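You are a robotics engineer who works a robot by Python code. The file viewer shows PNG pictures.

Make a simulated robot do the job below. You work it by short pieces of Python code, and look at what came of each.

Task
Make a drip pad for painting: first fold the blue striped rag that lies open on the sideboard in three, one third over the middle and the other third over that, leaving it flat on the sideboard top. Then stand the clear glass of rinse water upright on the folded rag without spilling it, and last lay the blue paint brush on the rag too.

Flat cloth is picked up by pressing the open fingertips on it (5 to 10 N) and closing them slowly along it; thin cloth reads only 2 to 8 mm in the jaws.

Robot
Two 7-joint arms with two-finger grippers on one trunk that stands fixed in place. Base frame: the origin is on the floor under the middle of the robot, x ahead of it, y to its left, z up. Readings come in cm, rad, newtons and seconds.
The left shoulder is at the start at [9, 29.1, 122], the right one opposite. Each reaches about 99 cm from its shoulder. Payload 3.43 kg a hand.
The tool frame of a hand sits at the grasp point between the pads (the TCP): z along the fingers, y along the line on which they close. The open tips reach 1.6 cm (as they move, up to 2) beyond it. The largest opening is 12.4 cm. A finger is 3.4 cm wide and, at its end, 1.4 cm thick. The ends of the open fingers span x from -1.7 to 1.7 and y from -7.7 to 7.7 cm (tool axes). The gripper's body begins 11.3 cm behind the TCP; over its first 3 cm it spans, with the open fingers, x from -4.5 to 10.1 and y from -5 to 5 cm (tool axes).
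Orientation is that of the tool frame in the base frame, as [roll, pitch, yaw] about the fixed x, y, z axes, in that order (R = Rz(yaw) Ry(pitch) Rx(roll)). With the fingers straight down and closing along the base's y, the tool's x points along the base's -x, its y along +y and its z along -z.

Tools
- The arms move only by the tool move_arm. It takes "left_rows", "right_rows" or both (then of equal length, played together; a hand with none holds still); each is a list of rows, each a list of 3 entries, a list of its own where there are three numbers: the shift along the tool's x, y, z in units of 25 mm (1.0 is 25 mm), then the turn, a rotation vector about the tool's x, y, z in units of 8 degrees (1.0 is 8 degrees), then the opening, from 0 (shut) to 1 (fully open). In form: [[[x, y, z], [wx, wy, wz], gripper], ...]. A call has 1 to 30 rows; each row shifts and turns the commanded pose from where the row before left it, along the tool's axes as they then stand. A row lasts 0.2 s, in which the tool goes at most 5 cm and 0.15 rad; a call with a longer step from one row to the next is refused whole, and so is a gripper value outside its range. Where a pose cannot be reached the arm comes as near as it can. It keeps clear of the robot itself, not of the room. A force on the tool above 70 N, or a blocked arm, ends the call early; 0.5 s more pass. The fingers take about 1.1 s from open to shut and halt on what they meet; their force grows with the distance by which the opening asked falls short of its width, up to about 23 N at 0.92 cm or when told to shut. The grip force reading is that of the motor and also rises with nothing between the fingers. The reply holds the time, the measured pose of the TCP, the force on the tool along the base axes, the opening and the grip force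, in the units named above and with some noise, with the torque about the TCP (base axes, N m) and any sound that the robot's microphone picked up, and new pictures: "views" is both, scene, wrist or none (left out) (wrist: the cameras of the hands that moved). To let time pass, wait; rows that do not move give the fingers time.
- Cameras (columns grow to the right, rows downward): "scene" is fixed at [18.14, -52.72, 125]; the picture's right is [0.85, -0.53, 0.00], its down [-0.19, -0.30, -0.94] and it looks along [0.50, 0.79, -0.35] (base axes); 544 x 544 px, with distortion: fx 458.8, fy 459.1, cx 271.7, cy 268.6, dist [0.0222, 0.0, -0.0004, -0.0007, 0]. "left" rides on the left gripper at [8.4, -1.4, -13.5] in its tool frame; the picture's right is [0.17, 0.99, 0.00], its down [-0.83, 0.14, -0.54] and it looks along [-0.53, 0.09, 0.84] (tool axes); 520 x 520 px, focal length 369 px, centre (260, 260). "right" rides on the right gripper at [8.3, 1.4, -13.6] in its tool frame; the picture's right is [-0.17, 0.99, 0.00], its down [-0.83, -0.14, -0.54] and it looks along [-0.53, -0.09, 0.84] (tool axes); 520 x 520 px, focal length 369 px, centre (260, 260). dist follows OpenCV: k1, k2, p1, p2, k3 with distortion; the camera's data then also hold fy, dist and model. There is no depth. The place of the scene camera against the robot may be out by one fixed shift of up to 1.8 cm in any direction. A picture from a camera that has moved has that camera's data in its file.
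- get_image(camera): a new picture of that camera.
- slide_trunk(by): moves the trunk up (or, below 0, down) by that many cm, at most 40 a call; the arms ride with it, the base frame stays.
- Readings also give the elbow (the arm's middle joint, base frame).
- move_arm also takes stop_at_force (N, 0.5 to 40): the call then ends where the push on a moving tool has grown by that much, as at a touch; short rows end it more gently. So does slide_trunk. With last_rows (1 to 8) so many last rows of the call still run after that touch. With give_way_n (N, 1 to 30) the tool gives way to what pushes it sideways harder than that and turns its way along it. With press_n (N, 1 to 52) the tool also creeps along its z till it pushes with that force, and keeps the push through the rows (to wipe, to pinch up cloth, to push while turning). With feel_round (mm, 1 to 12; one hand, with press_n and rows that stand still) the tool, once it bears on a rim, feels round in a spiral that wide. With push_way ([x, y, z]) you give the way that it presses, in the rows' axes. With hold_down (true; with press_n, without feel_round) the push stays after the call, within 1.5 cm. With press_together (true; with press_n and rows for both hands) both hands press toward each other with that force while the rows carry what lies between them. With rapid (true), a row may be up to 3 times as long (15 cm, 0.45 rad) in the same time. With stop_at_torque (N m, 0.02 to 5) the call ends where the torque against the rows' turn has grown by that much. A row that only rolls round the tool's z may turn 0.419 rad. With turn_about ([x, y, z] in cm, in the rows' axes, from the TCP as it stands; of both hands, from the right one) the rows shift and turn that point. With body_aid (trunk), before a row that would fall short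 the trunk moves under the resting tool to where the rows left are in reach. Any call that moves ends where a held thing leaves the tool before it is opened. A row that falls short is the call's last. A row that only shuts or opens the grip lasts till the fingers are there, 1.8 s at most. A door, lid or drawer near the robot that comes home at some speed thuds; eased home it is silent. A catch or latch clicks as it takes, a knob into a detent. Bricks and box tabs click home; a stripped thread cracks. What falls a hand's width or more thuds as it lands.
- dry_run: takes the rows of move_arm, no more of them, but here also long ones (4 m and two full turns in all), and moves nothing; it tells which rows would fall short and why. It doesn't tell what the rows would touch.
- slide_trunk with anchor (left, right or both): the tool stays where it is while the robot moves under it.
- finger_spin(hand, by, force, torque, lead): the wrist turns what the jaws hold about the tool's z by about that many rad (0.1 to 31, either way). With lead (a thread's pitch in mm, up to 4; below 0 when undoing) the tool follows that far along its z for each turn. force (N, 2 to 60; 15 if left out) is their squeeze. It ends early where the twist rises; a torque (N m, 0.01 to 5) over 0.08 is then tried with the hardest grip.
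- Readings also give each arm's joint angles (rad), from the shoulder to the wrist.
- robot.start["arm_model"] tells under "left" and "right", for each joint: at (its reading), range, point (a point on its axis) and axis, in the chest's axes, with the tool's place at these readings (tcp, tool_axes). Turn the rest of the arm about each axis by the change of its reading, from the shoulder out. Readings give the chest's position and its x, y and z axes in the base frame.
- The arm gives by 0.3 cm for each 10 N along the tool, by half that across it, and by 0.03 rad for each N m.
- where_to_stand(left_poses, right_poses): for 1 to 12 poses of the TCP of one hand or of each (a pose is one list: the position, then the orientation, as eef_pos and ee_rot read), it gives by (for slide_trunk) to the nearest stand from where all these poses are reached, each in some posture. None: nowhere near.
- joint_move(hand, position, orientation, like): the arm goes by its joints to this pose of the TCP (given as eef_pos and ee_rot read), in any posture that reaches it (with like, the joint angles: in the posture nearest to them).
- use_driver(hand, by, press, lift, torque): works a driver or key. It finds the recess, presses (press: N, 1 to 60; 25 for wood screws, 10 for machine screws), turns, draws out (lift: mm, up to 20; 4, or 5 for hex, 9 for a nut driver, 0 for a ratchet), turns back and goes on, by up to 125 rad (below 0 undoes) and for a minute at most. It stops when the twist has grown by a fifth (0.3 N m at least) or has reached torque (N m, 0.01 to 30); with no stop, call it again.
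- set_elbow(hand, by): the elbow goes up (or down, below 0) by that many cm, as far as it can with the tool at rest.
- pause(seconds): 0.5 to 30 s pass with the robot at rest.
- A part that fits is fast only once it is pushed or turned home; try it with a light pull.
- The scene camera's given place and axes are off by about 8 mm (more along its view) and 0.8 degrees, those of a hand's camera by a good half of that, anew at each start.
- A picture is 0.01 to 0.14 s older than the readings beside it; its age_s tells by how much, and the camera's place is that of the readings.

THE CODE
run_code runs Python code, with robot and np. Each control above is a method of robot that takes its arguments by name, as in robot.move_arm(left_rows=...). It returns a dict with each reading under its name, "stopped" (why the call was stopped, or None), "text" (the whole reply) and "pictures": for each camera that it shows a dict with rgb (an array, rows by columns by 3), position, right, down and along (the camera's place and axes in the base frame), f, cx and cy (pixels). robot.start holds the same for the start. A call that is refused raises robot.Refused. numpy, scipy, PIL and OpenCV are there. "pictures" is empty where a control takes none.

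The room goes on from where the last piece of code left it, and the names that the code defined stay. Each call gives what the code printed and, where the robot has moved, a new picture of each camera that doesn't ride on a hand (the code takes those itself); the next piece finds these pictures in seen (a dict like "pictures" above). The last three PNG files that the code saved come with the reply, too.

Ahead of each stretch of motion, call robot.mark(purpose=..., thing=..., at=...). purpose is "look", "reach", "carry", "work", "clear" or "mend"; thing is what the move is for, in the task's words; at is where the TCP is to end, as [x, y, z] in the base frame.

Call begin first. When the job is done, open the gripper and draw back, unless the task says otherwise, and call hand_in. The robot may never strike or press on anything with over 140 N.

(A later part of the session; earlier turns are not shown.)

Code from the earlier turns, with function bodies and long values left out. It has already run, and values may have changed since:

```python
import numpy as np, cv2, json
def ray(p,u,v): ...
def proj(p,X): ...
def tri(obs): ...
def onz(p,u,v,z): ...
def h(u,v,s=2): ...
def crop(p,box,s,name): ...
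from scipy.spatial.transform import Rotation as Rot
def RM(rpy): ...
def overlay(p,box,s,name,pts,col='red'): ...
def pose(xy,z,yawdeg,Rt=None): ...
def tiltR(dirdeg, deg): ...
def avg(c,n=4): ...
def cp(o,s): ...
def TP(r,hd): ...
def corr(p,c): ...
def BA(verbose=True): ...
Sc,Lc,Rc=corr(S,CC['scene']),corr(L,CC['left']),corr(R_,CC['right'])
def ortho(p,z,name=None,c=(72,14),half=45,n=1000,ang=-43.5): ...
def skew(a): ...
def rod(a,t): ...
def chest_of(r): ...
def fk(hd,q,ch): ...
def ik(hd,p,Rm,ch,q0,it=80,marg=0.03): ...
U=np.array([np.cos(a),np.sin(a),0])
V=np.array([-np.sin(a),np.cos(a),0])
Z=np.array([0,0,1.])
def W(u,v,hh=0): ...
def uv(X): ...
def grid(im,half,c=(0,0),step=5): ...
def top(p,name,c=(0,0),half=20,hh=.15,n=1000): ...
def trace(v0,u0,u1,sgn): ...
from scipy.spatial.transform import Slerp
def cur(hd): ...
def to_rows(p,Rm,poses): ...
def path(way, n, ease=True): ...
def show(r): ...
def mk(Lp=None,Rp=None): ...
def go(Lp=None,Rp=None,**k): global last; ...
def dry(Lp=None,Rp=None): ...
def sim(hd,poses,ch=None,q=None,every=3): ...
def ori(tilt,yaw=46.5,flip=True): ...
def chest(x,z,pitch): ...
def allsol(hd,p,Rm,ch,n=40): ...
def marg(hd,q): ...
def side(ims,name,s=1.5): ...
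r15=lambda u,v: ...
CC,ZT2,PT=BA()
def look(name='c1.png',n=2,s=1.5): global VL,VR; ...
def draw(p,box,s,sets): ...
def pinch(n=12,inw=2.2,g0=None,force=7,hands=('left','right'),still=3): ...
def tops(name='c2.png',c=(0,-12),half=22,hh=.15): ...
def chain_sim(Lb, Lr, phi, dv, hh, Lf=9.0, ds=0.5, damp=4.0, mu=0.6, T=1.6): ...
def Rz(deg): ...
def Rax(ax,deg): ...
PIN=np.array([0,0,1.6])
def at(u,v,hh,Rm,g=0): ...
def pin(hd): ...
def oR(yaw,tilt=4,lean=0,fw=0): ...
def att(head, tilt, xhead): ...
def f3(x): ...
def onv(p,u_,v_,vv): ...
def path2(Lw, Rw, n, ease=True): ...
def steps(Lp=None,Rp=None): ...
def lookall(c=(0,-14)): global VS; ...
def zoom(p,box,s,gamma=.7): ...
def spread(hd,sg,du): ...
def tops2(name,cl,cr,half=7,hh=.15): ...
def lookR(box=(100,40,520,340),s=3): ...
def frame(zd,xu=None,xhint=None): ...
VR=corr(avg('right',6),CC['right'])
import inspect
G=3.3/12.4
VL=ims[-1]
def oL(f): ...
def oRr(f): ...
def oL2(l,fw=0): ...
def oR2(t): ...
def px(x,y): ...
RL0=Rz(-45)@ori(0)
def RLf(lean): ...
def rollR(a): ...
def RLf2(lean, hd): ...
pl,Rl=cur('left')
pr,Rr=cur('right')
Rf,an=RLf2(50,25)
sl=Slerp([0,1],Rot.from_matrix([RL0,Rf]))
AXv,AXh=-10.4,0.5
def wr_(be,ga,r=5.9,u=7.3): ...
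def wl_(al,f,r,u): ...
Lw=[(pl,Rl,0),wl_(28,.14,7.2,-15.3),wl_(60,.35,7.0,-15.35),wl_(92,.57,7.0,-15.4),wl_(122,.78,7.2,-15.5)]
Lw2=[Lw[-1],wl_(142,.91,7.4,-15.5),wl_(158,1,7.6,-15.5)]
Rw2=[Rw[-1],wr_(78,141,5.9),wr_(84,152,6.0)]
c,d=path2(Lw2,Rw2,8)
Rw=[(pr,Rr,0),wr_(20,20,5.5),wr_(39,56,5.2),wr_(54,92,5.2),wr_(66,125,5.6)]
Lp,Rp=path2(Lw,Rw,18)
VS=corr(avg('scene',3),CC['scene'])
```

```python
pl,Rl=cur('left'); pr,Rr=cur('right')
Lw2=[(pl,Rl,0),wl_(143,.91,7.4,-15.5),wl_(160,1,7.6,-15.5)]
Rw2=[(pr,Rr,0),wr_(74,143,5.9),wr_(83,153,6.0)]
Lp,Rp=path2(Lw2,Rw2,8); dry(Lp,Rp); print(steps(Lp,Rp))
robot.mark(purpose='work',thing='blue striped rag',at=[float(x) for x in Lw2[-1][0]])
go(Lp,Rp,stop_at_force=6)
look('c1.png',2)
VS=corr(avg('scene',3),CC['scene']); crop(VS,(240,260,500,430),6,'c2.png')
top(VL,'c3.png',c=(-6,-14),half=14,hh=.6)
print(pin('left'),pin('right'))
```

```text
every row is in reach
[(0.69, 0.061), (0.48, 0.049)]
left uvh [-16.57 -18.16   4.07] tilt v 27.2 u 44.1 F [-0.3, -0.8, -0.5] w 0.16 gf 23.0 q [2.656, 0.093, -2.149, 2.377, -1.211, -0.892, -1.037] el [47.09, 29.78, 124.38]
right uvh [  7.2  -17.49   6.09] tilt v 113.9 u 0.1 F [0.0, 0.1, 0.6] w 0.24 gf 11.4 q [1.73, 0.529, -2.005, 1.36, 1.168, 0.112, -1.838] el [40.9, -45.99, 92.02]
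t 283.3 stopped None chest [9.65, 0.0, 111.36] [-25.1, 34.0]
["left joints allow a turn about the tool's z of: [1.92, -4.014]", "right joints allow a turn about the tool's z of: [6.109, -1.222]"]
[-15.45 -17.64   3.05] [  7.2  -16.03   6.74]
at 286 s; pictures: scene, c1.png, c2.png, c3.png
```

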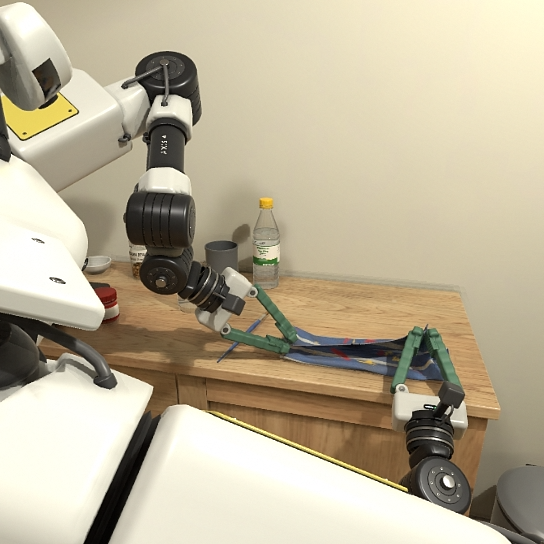

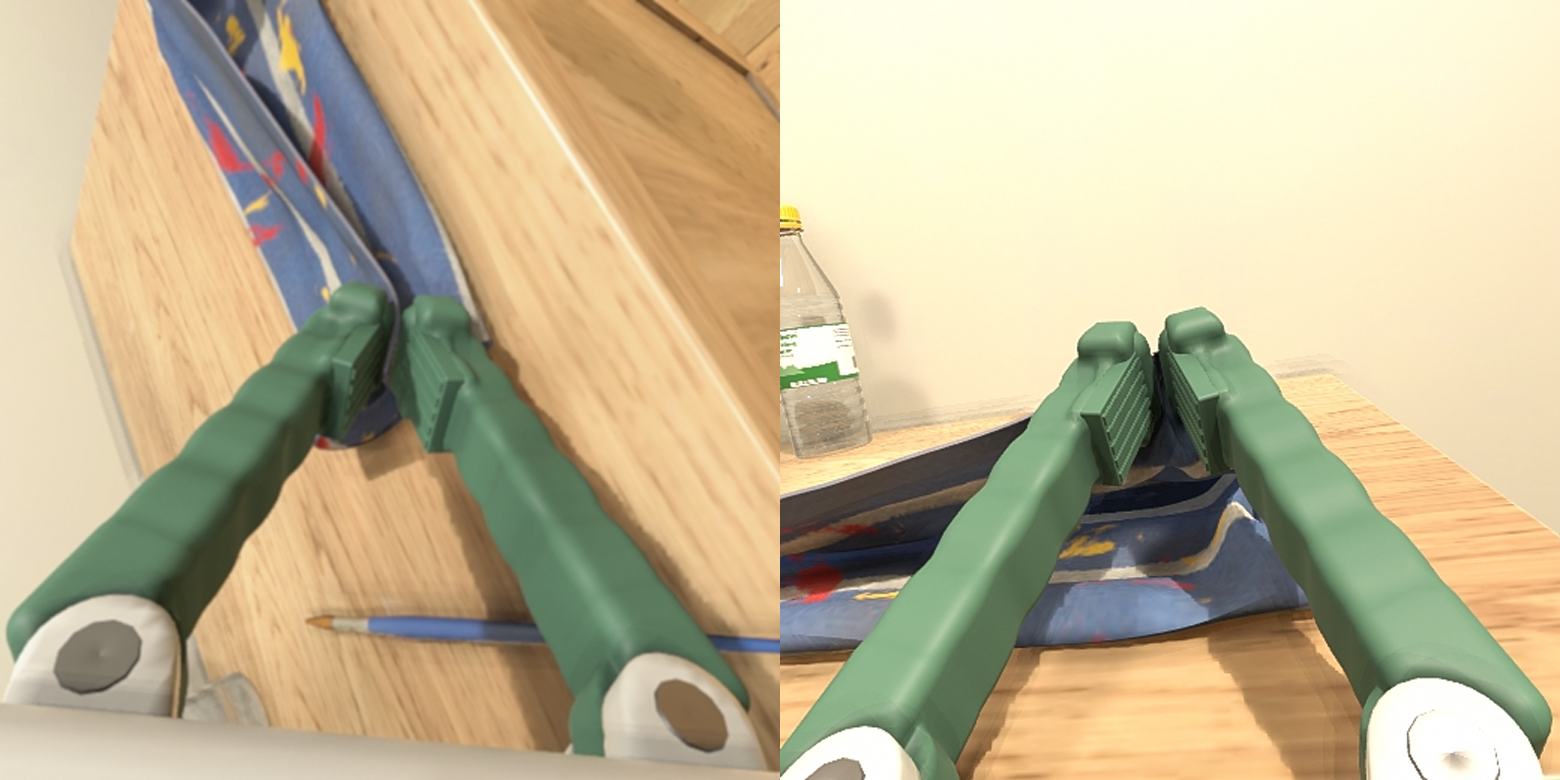

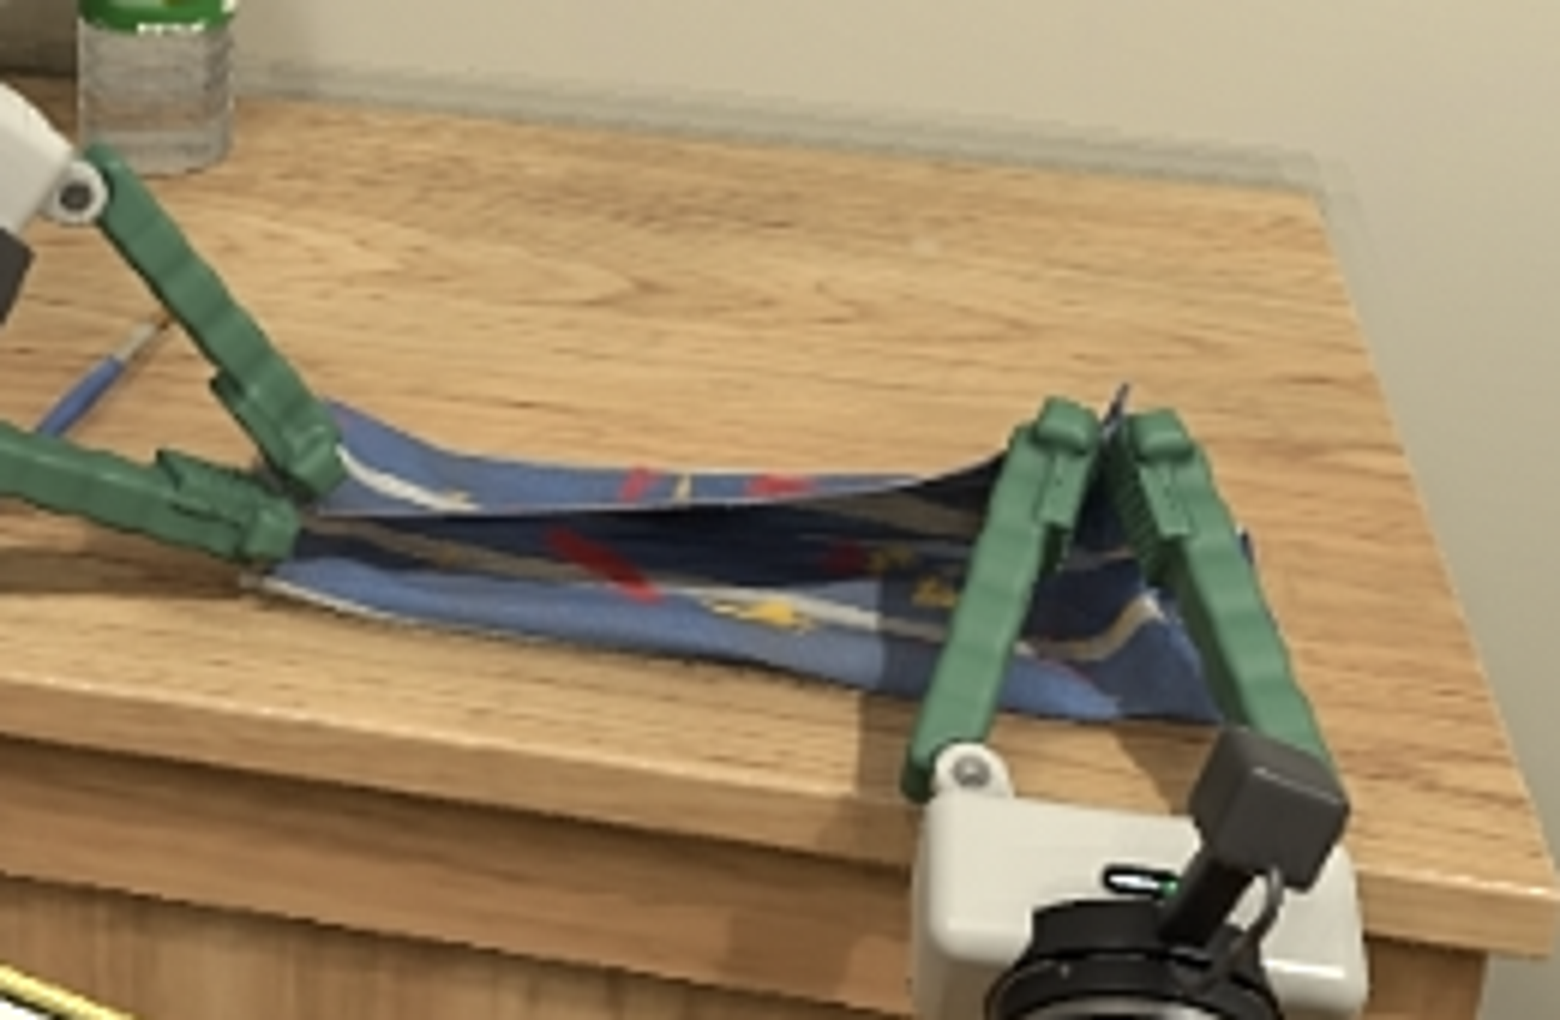

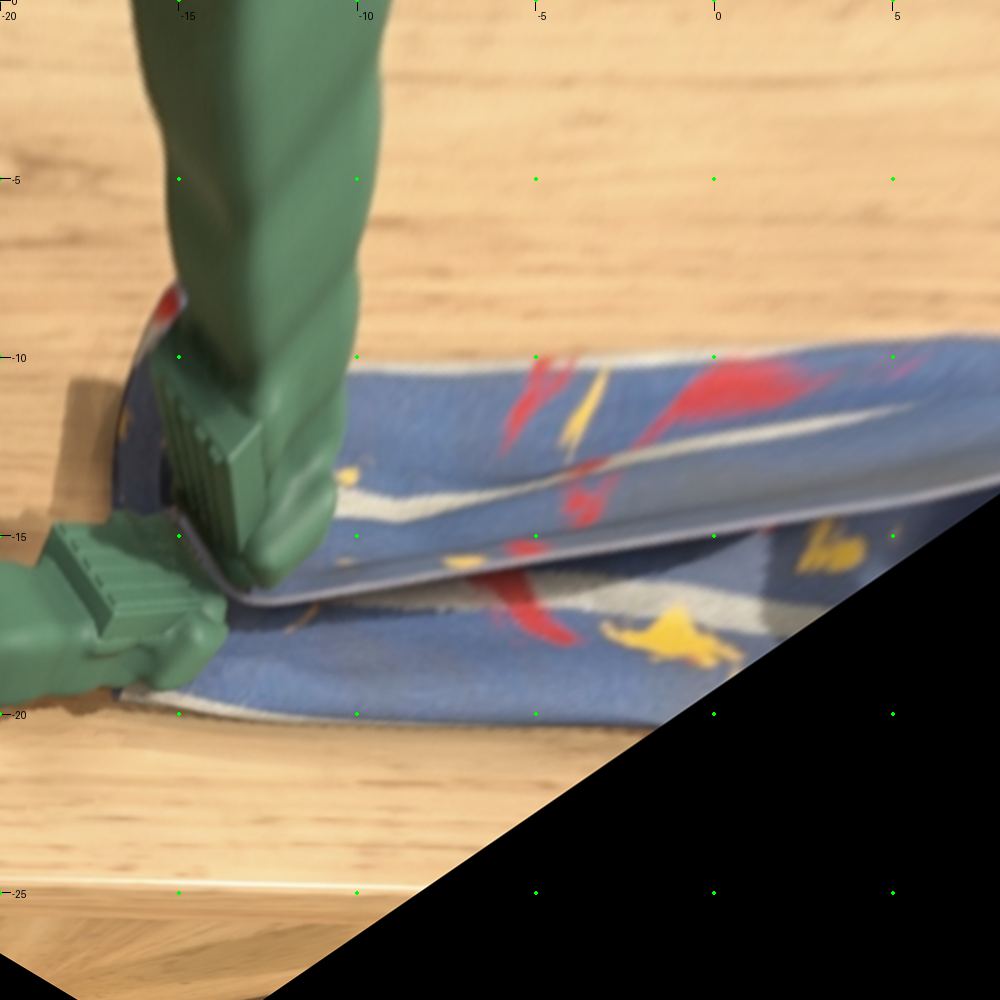

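```python
pr,Rr=cur('right'); g1=1.0/12.4
RE=ori(114,flip=True)
Rp=[(pr,Rr,g1)]*3+path([(pr,Rr,g1),at(7.4,-18.6,5.8,RE,g1),at(7.6,-21.5,5.2,ori(112,flip=True),1.4/12.4),at(7.8,-25,6.0,ori(106,flip=True),2/12.4)],11)
dry(None,Rp); print(steps(None,Rp))
robot.mark(purpose='clear',thing='blue striped rag',at=[float(x) for x in Rp[-1][0]])
go(None,Rp)
look('c1.png',2)
VS=corr(avg('scene',3),CC['scene']); crop(VS,(240,280,500,420),6,'c2.png')
top(VL,'c3.png',c=(-3,-14),half=16,hh=.6)
```

```text
every row is in reach
[(1.08, 0.028)]
left uvh [-16.55 -18.16   4.08] tilt v 27.1 u 44.0 F [-0.1, -0.1, 0.9] w 0.16 gf 23.2 q [2.658, 0.093, -2.149, 2.377, -1.211, -0.89, -1.037] el [47.14, 29.96, 124.43]
right uvh [  7.94 -26.48   5.57] tilt v 105.9 u 0.2 F [-0.4, -0.1, 0.1] w 1.97 gf 0.0 q [1.805, 0.801, -2.108, 1.698, 1.084, 0.103, -1.943] el [36.48, -54.61, 96.71]
t 293.8 stopped None chest [9.66, 0.0, 111.36] [-25.1, 34.0]
["right joints allow a turn about the tool's z of: [5.236, -1.047]"]
at 297 s; pictures: scene, c1.png, c2.png, c3.png
```

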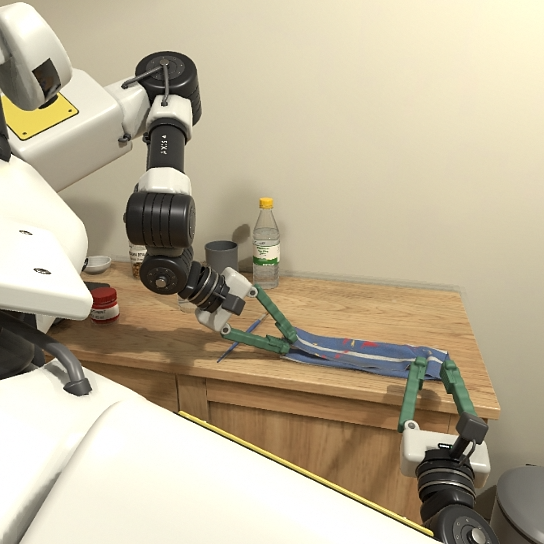

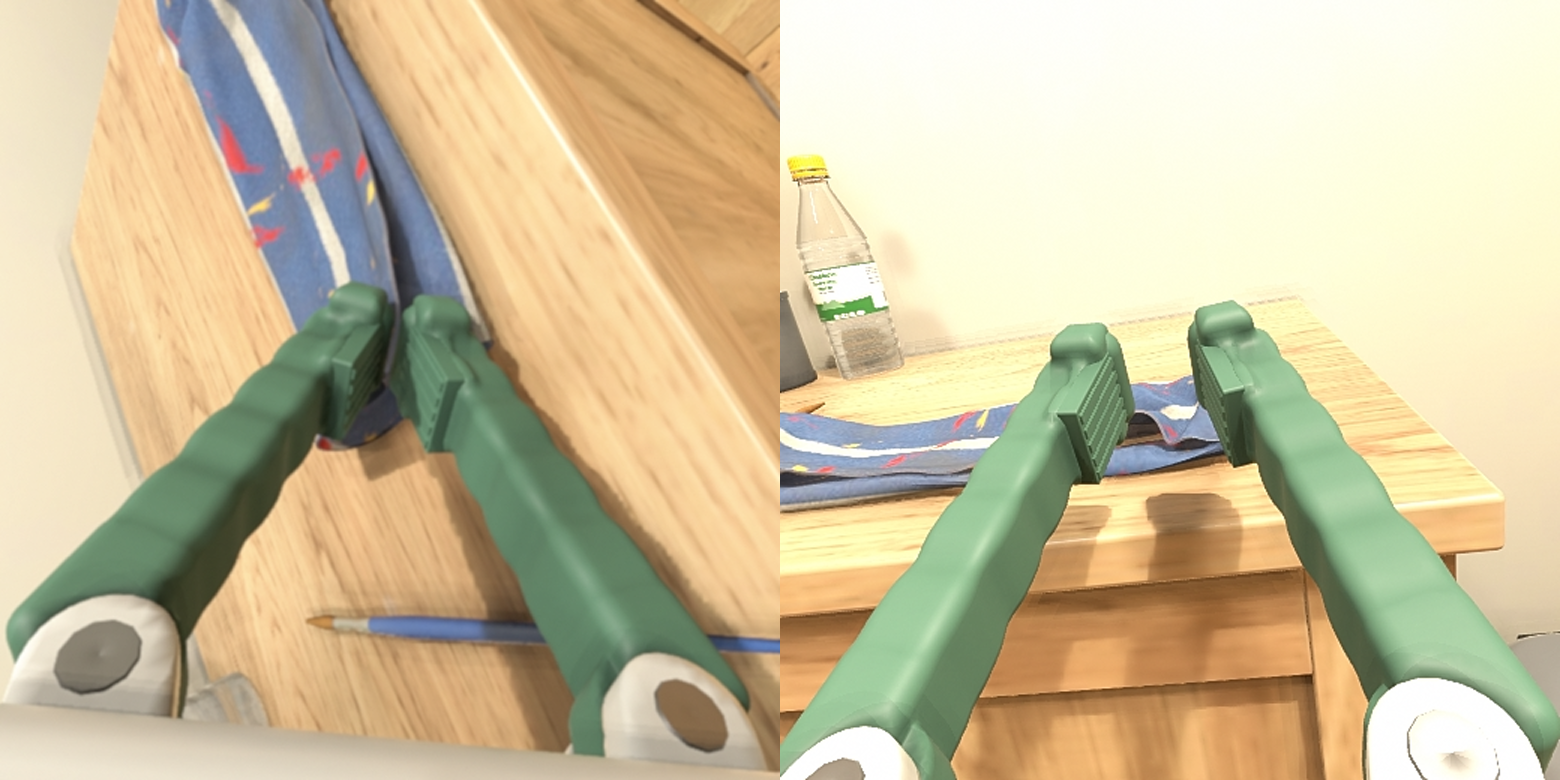

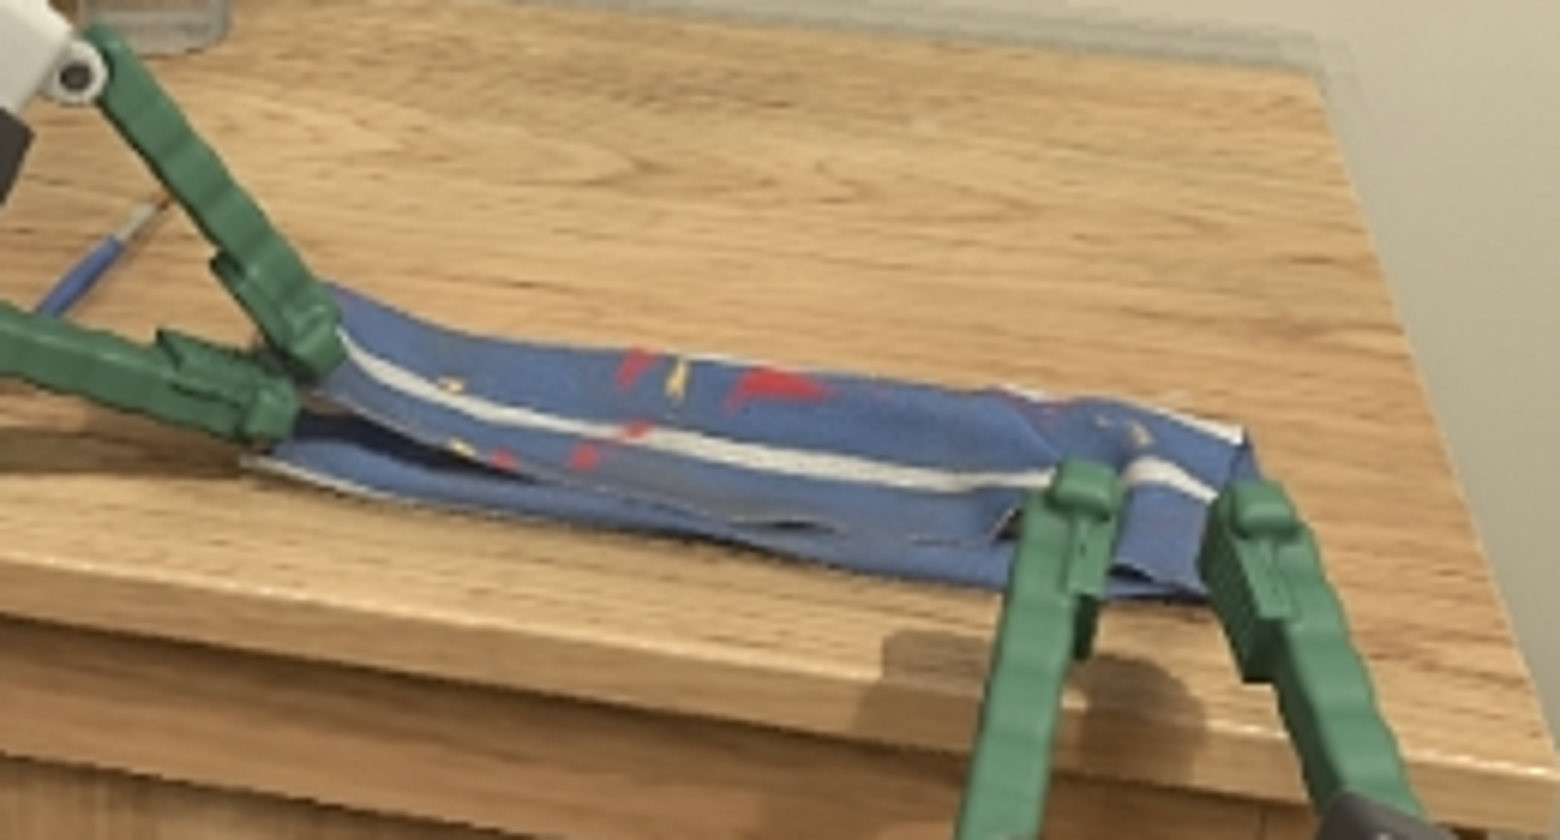

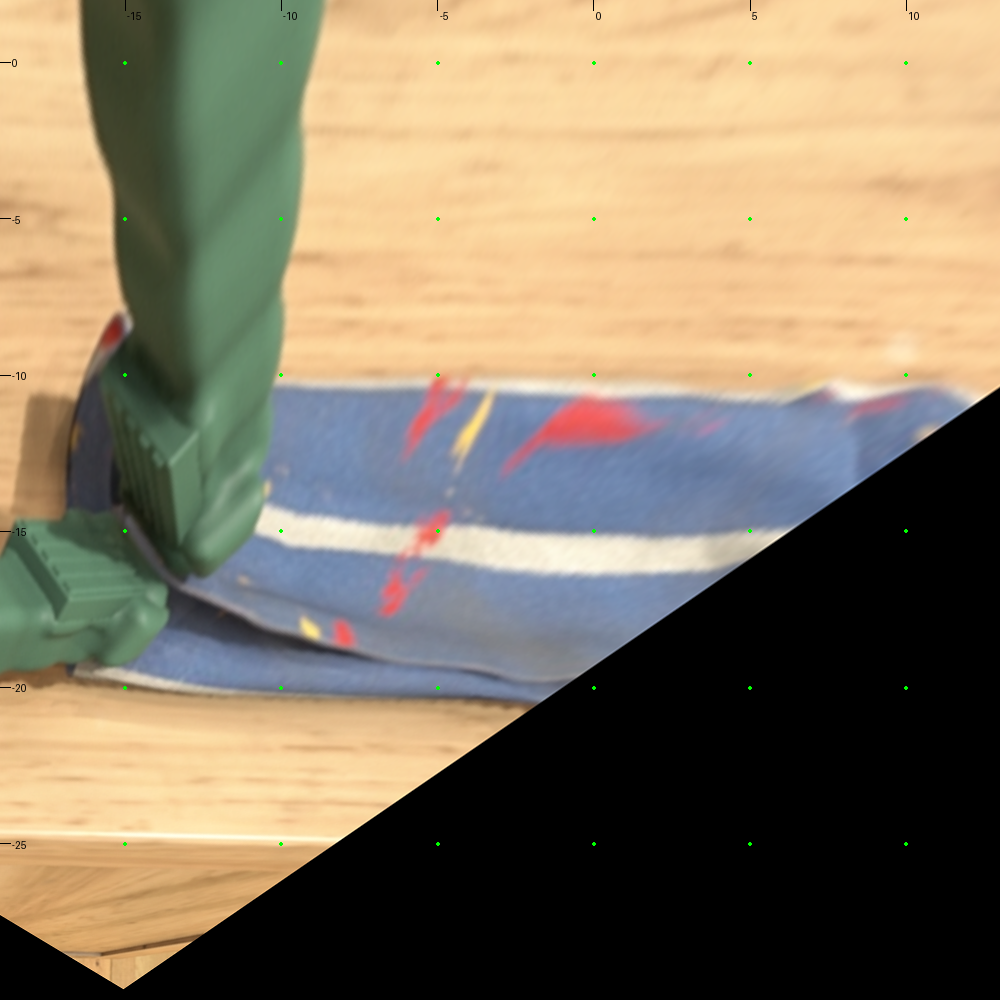

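```python
pl,Rl=cur('left'); g1=1.3/12.4
w1=at(-15.8,-18.0,2.6,Rf,0)
Lp=path([(pl,Rl,0),w1],3)+[(w1[0],Rf,g1)]*3
w2=(w1[0]-Rf[:,2]*4.0-Z*0.3,Rf,1.8/12.4); w3=(w1[0]-Rf[:,2]*6.5+Z*3.5,sl(.9).as_matrix(),3/12.4)
Lp+=path([(w1[0],Rf,g1),w2,w3],9)
dry(Lp,None); print(steps(Lp,None))
```

```text
left hand would fall short: row 11, 12, 13 (row 11: joint 4, 5 at its end (1 is at the shoulder); short by 1.4 cm and 0.035 rad; the last pose is in reach with the trunk moved by 5.0 cm; with body_aid the robot looks for a place from which the rows are in reach)
[(1.27, 0.045)]
at 300 s; pictures: scene
```

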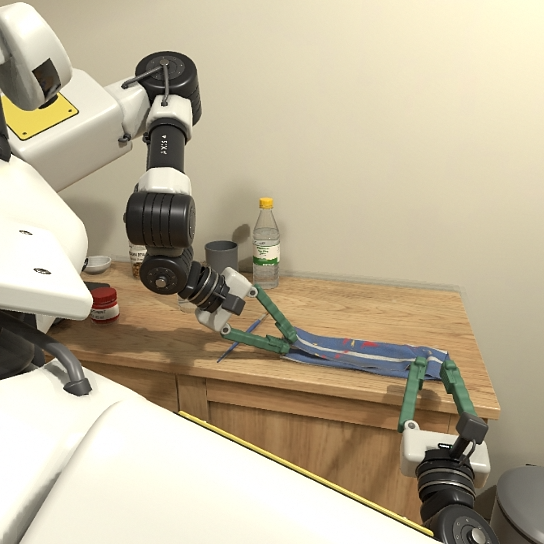

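```python
R40,_=RLf2(40,25); R25,_=RLf2(25,25)
w2=at(-18.6,-19.8,3.0,R40,1.8/12.4); w3=at(-20.0,-19.5,8,R25,3/12.4)
Lp=path([(pl,Rl,0),w1],3)+[(w1[0],Rf,g1)]*3+path([(w1[0],Rf,g1),w2,w3],10)
t=robot.dry_run(**mk(Lp,None))['text']; print(t,steps(Lp,None))
if t.startswith('every'):
    robot.mark(purpose='clear',thing='blue striped rag',at=[float(x) for x in Lp[-1][0]])
    go(Lp,None)
    look('c1.png',2)
    VS=corr(avg('scene',3),CC['scene']); crop(VS,(240,280,500,420),6,'c2.png')
    top(VL,'c3.png',c=(-3,-14),half=16,hh=.6)
```

```text
every row is in reach [(1.14, 0.056)]
left uvh [-20.45 -19.65   9.56] tilt v 11.0 u 22.4 F [-0.1, 0.1, 0.7] w 2.95 gf 0.1 q [2.77, 0.323, -1.841, 2.29, -1.194, -0.11, -1.286] el [43.73, 38.41, 128.95]
right uvh [  7.91 -26.49   5.59] tilt v 105.9 u 0.1 F [0.4, 0.8, 0.3] w 1.97 gf 0.0 q [1.803, 0.801, -2.108, 1.696, 1.084, 0.103, -1.943] el [36.48, -54.61, 96.71]
t 307.6 stopped None chest [9.63, 0.01, 111.38] [-25.1, 34.0]
["left joints allow a turn about the tool's z of: [1.745, -4.189]"]
at 308 s; pictures: scene, c1.png, c2.png, c3.png
```

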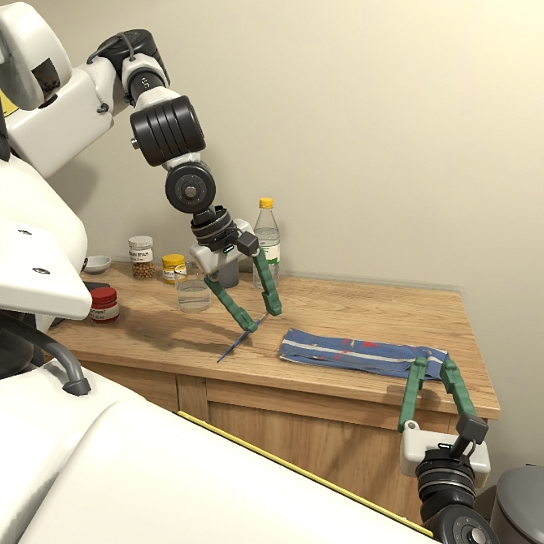

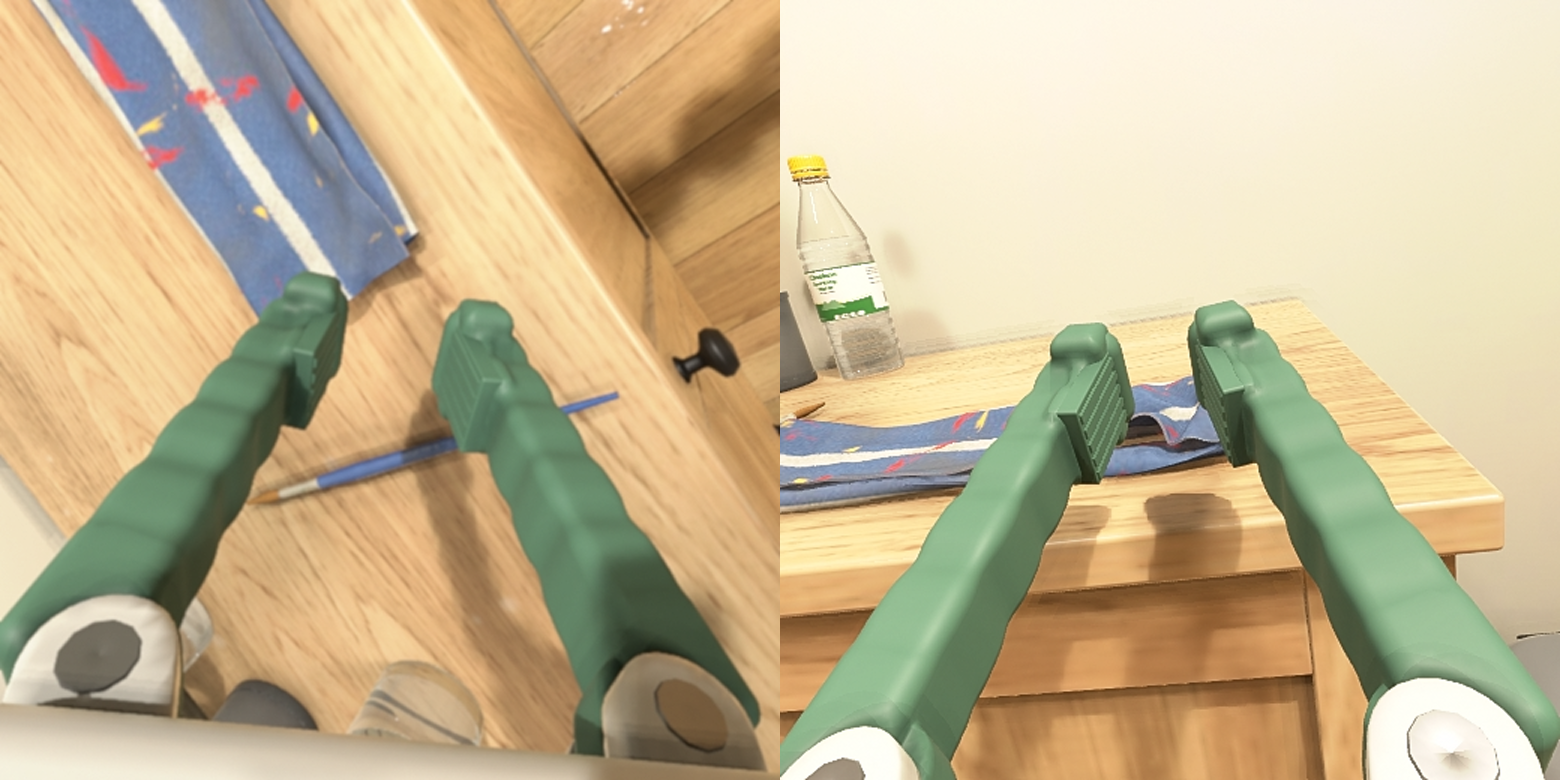

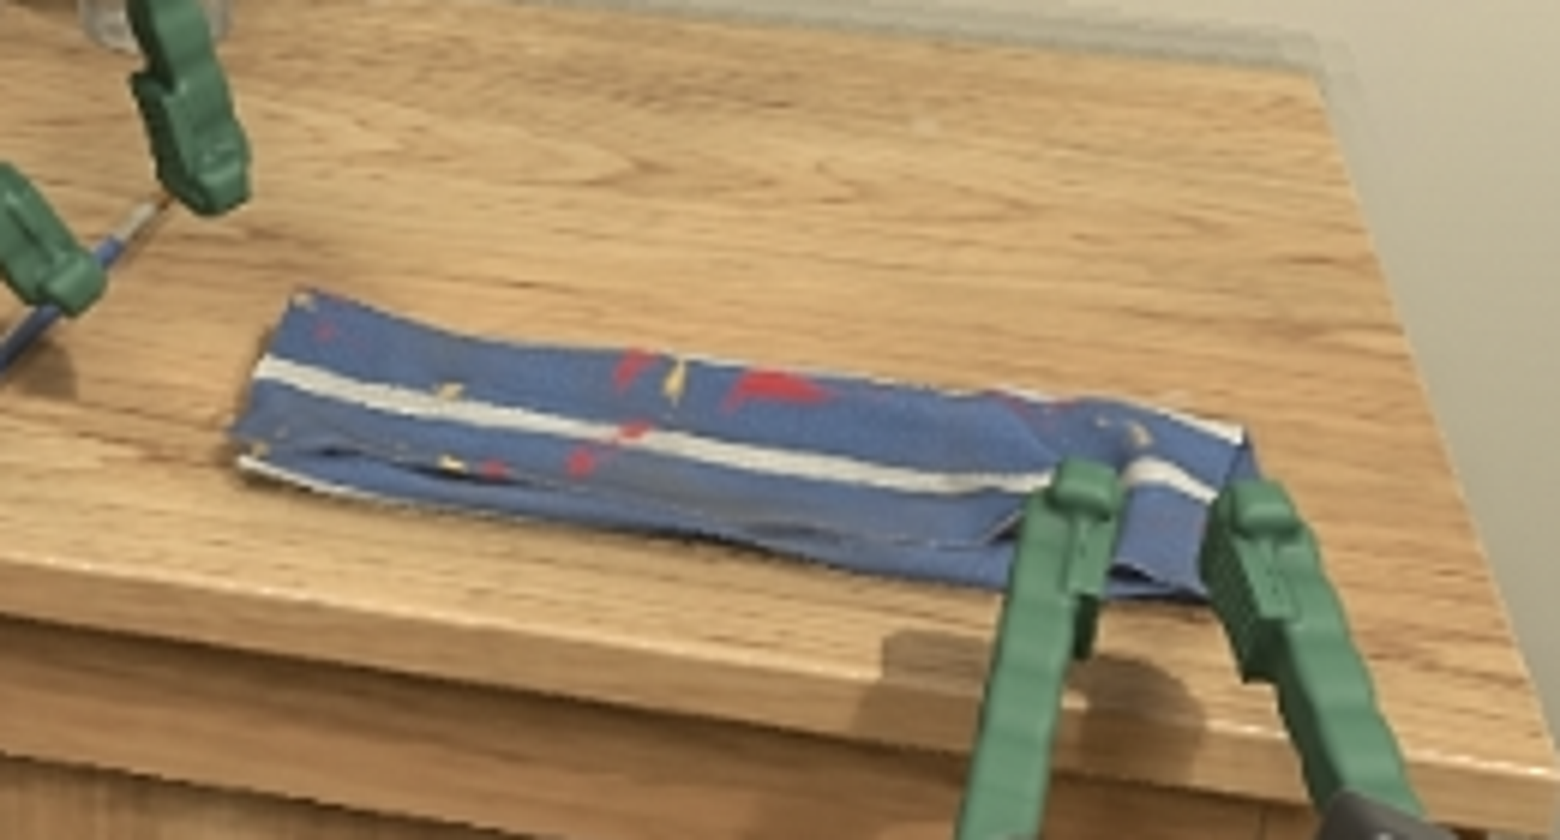

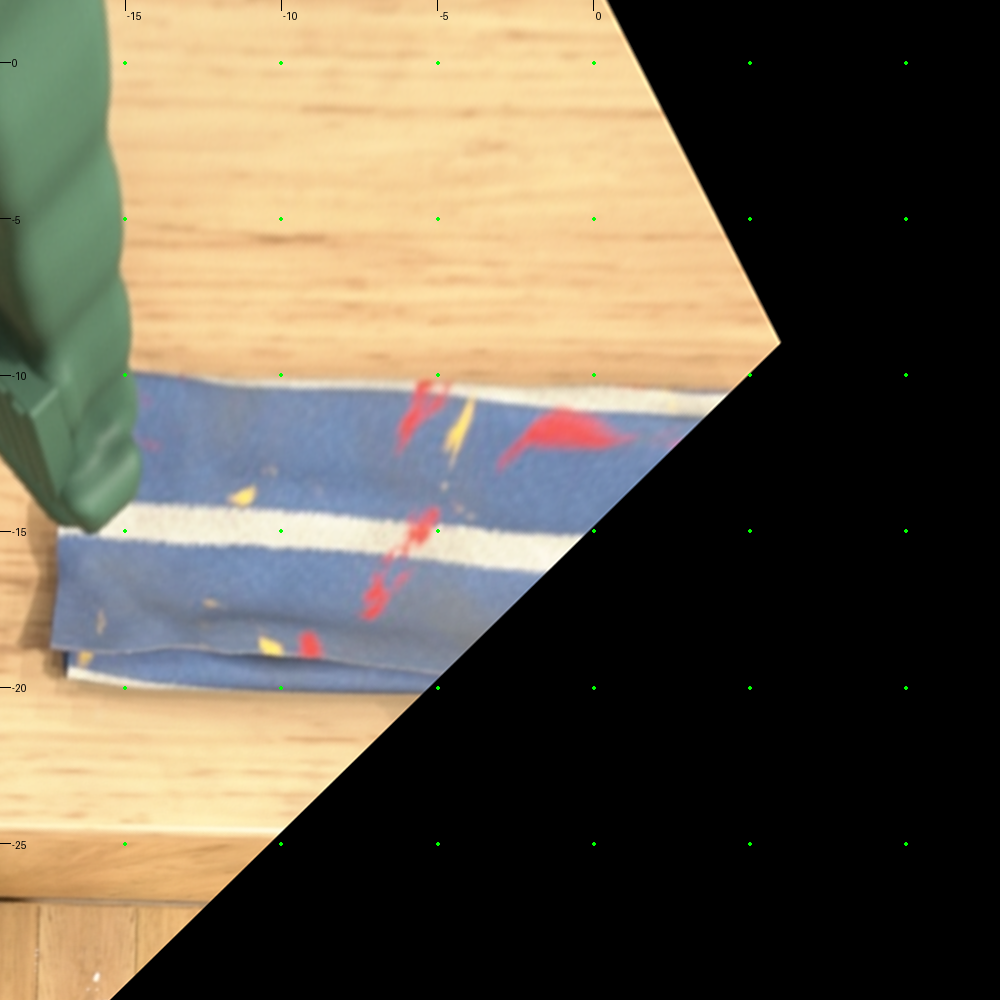

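```python
look('c1.png',4)
VS=corr(avg('scene',6),CC['scene'])
crop(VR,(130,225,330,335),7,'c2.png'); crop(VS,(380,330,470,395),14,'c3.png')
print(uv(np.array(VR['position'])))
```

```text
[  9.74 -41.82  10.14]
at 308 s; pictures: c1.png, c2.png, c3.png
```

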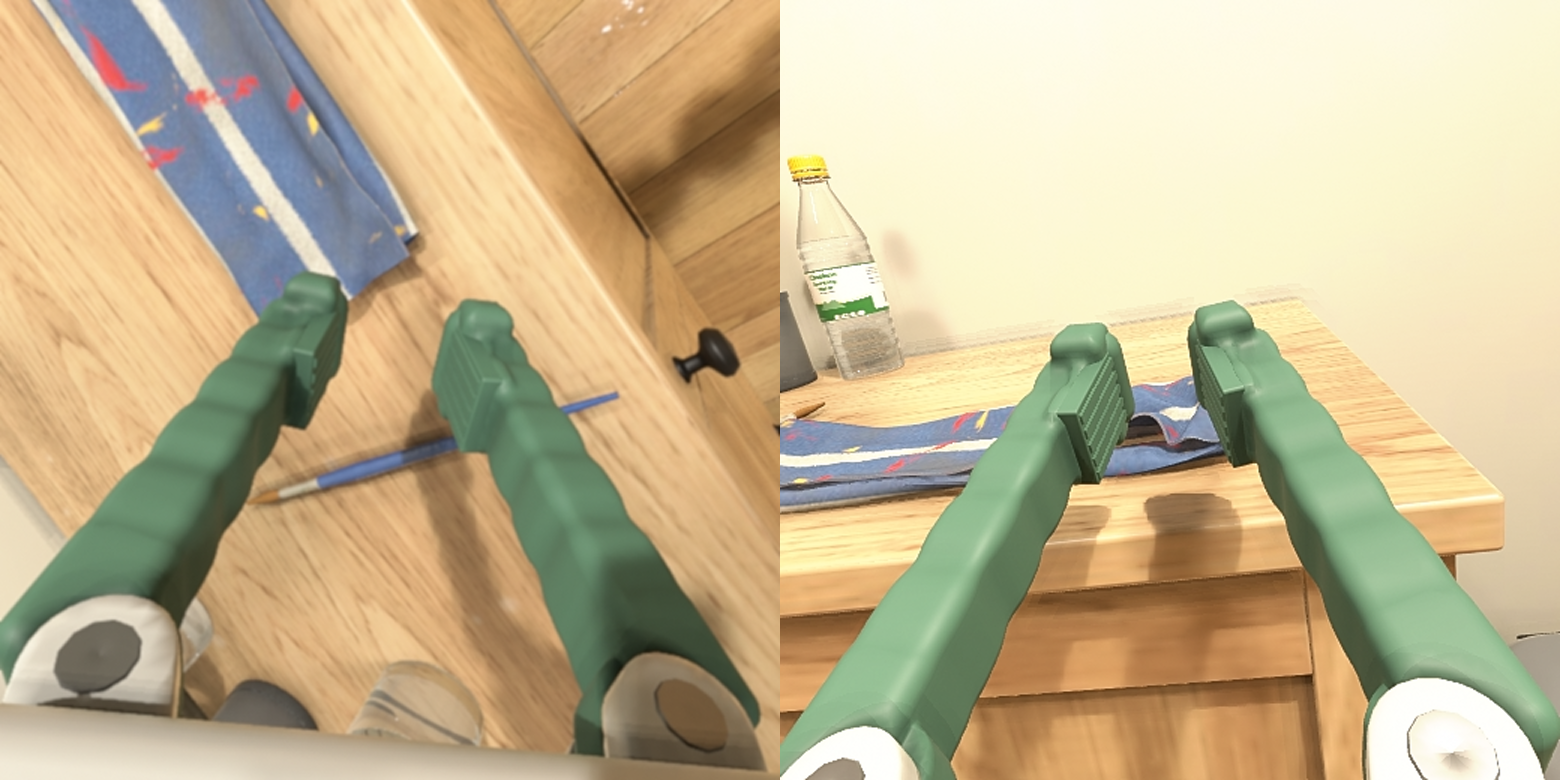

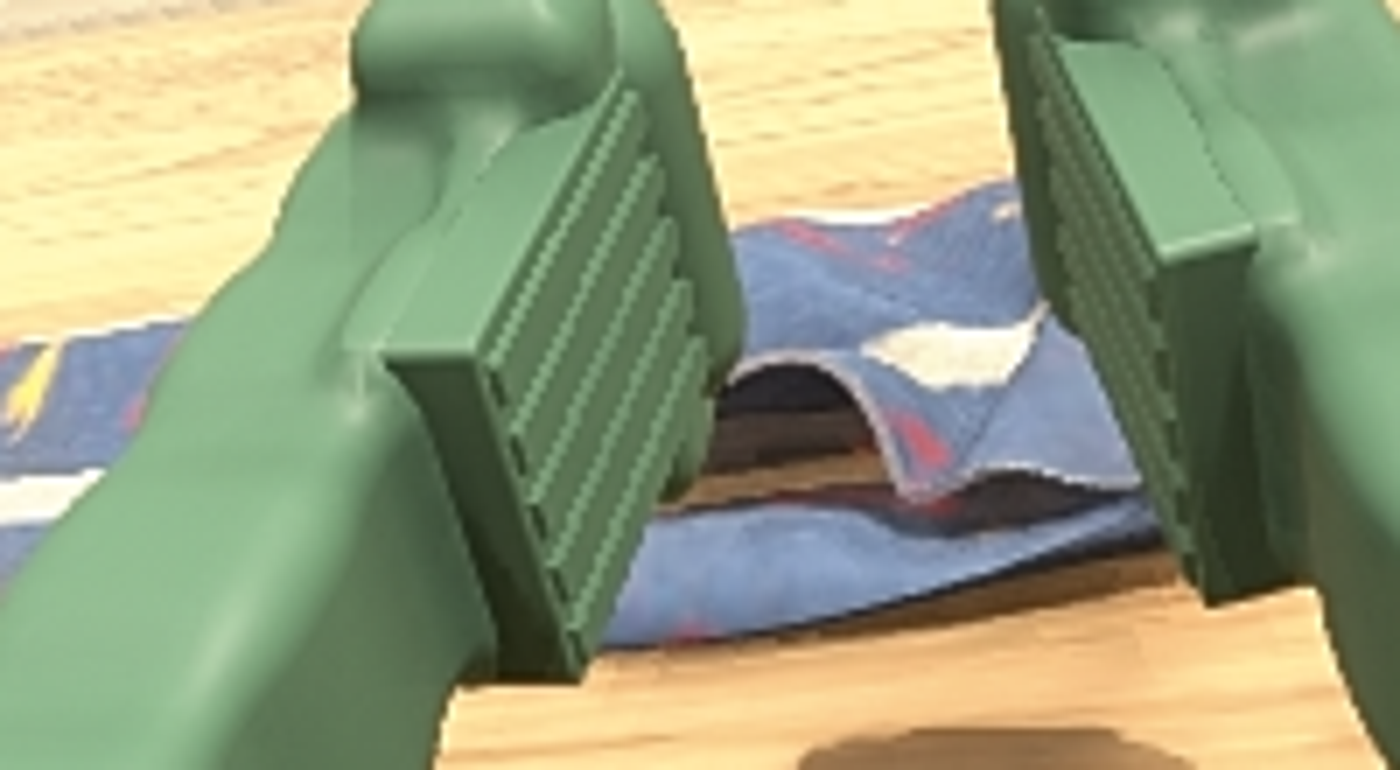

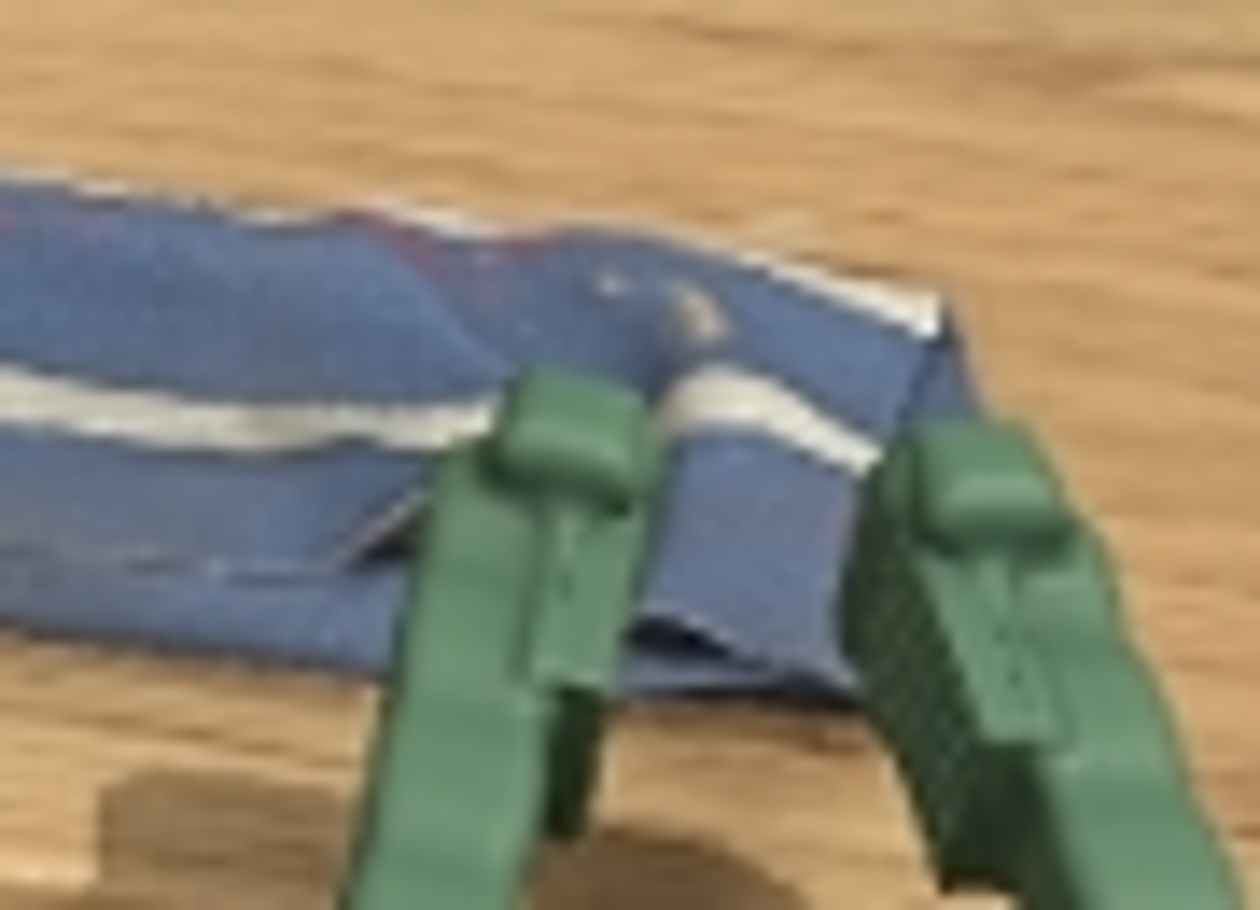

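```python
def onv(p,x,y,v):
    o,d=ray(p,x,y); o=uv(o); d=np.array([d@U,d@V,d[2]]); return o+d*(v-o[1])/d[1]
for nm,(x,y),v in[('arch',(800,355),-19.0),('keel',(915,495),-19.3),('stripe peak',(1045,310),-15.3),('crease top',(1000,185),-11.3),('crease1 top',(800,505),-19.3),('crease1 bottom',(700,645),-20.2),('mid crease2',(100,330),-11),('mid stripe',(50,500),-15.5)]:
    print(nm,onv(VR,130+x/7,225+y/7,v))
print(uv(tri([(VR,130+1005/7,225+208/7),(VS,380+612/14,330+283/14)])[0]), tri([(VR,130+1005/7,225+208/7),(VS,380+612/14,330+283/14)])[1])
for nm,(x,y),v in[('stripe peak',(715,395),-15.3),('crease top',(620,230),-11.3),('crease end',(940,300),-10.8)]:
    print(nm,onv(VS,380+x/14,330+y/14,v))
print('left crease end',onv(VS,240+305/6,280+290/6,-10.3))
```

```text
arch [  6.4  -19.     2.36]
keel [  7.29 -19.3    0.93]
stripe peak [  8.59 -15.3    1.25]
crease top [  8.09 -11.3    1.59]
crease1 top [  6.2  -19.3    0.98]
crease1 bottom [  5.19 -20.2    0.08]
mid crease2 [ -3.65 -11.     1.2 ]
mid stripe [ -2.76 -15.5    0.62]
[  8.19 -13.24   1.83] [0.03, 0.03]
stripe peak [  9.22 -15.3    1.57]
crease top [  8.47 -11.3    1.5 ]
crease end [ 12.57 -10.8    0.73]
left crease end [-16.28 -10.3    1.64]
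at 308 s; pictures: none, as the robot has not moved
```

```python
crop(VS,(160,245,230,325),12,'c1.png')
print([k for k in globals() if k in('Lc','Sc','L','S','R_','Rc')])
g=W(-39.4,-1.2,5)
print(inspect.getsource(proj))
for nm,p in(('Lc',Lc),('Sc',Sc)):
    print(nm,proj(p,g),np.round(p['position'],1))
x,y=[int(t) for t in proj(Lc,g)[:2]]
crop(Lc,(x-60,y-60,x+60,y+60),8,'c2.png'); print(x-60,y-60)
crop(Sc,(160,245,230,325),12,'c3.png')
```

```text
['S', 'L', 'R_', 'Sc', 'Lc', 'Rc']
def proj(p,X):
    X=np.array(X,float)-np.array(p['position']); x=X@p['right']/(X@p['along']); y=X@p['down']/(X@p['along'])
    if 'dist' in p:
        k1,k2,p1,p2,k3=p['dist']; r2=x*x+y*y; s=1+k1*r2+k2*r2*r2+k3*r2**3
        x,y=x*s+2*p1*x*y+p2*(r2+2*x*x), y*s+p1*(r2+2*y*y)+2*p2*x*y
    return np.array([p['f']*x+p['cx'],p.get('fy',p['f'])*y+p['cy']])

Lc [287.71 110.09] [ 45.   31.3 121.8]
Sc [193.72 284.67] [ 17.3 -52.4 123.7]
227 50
at 308 s; pictures: c1.png, c2.png, c3.png
```

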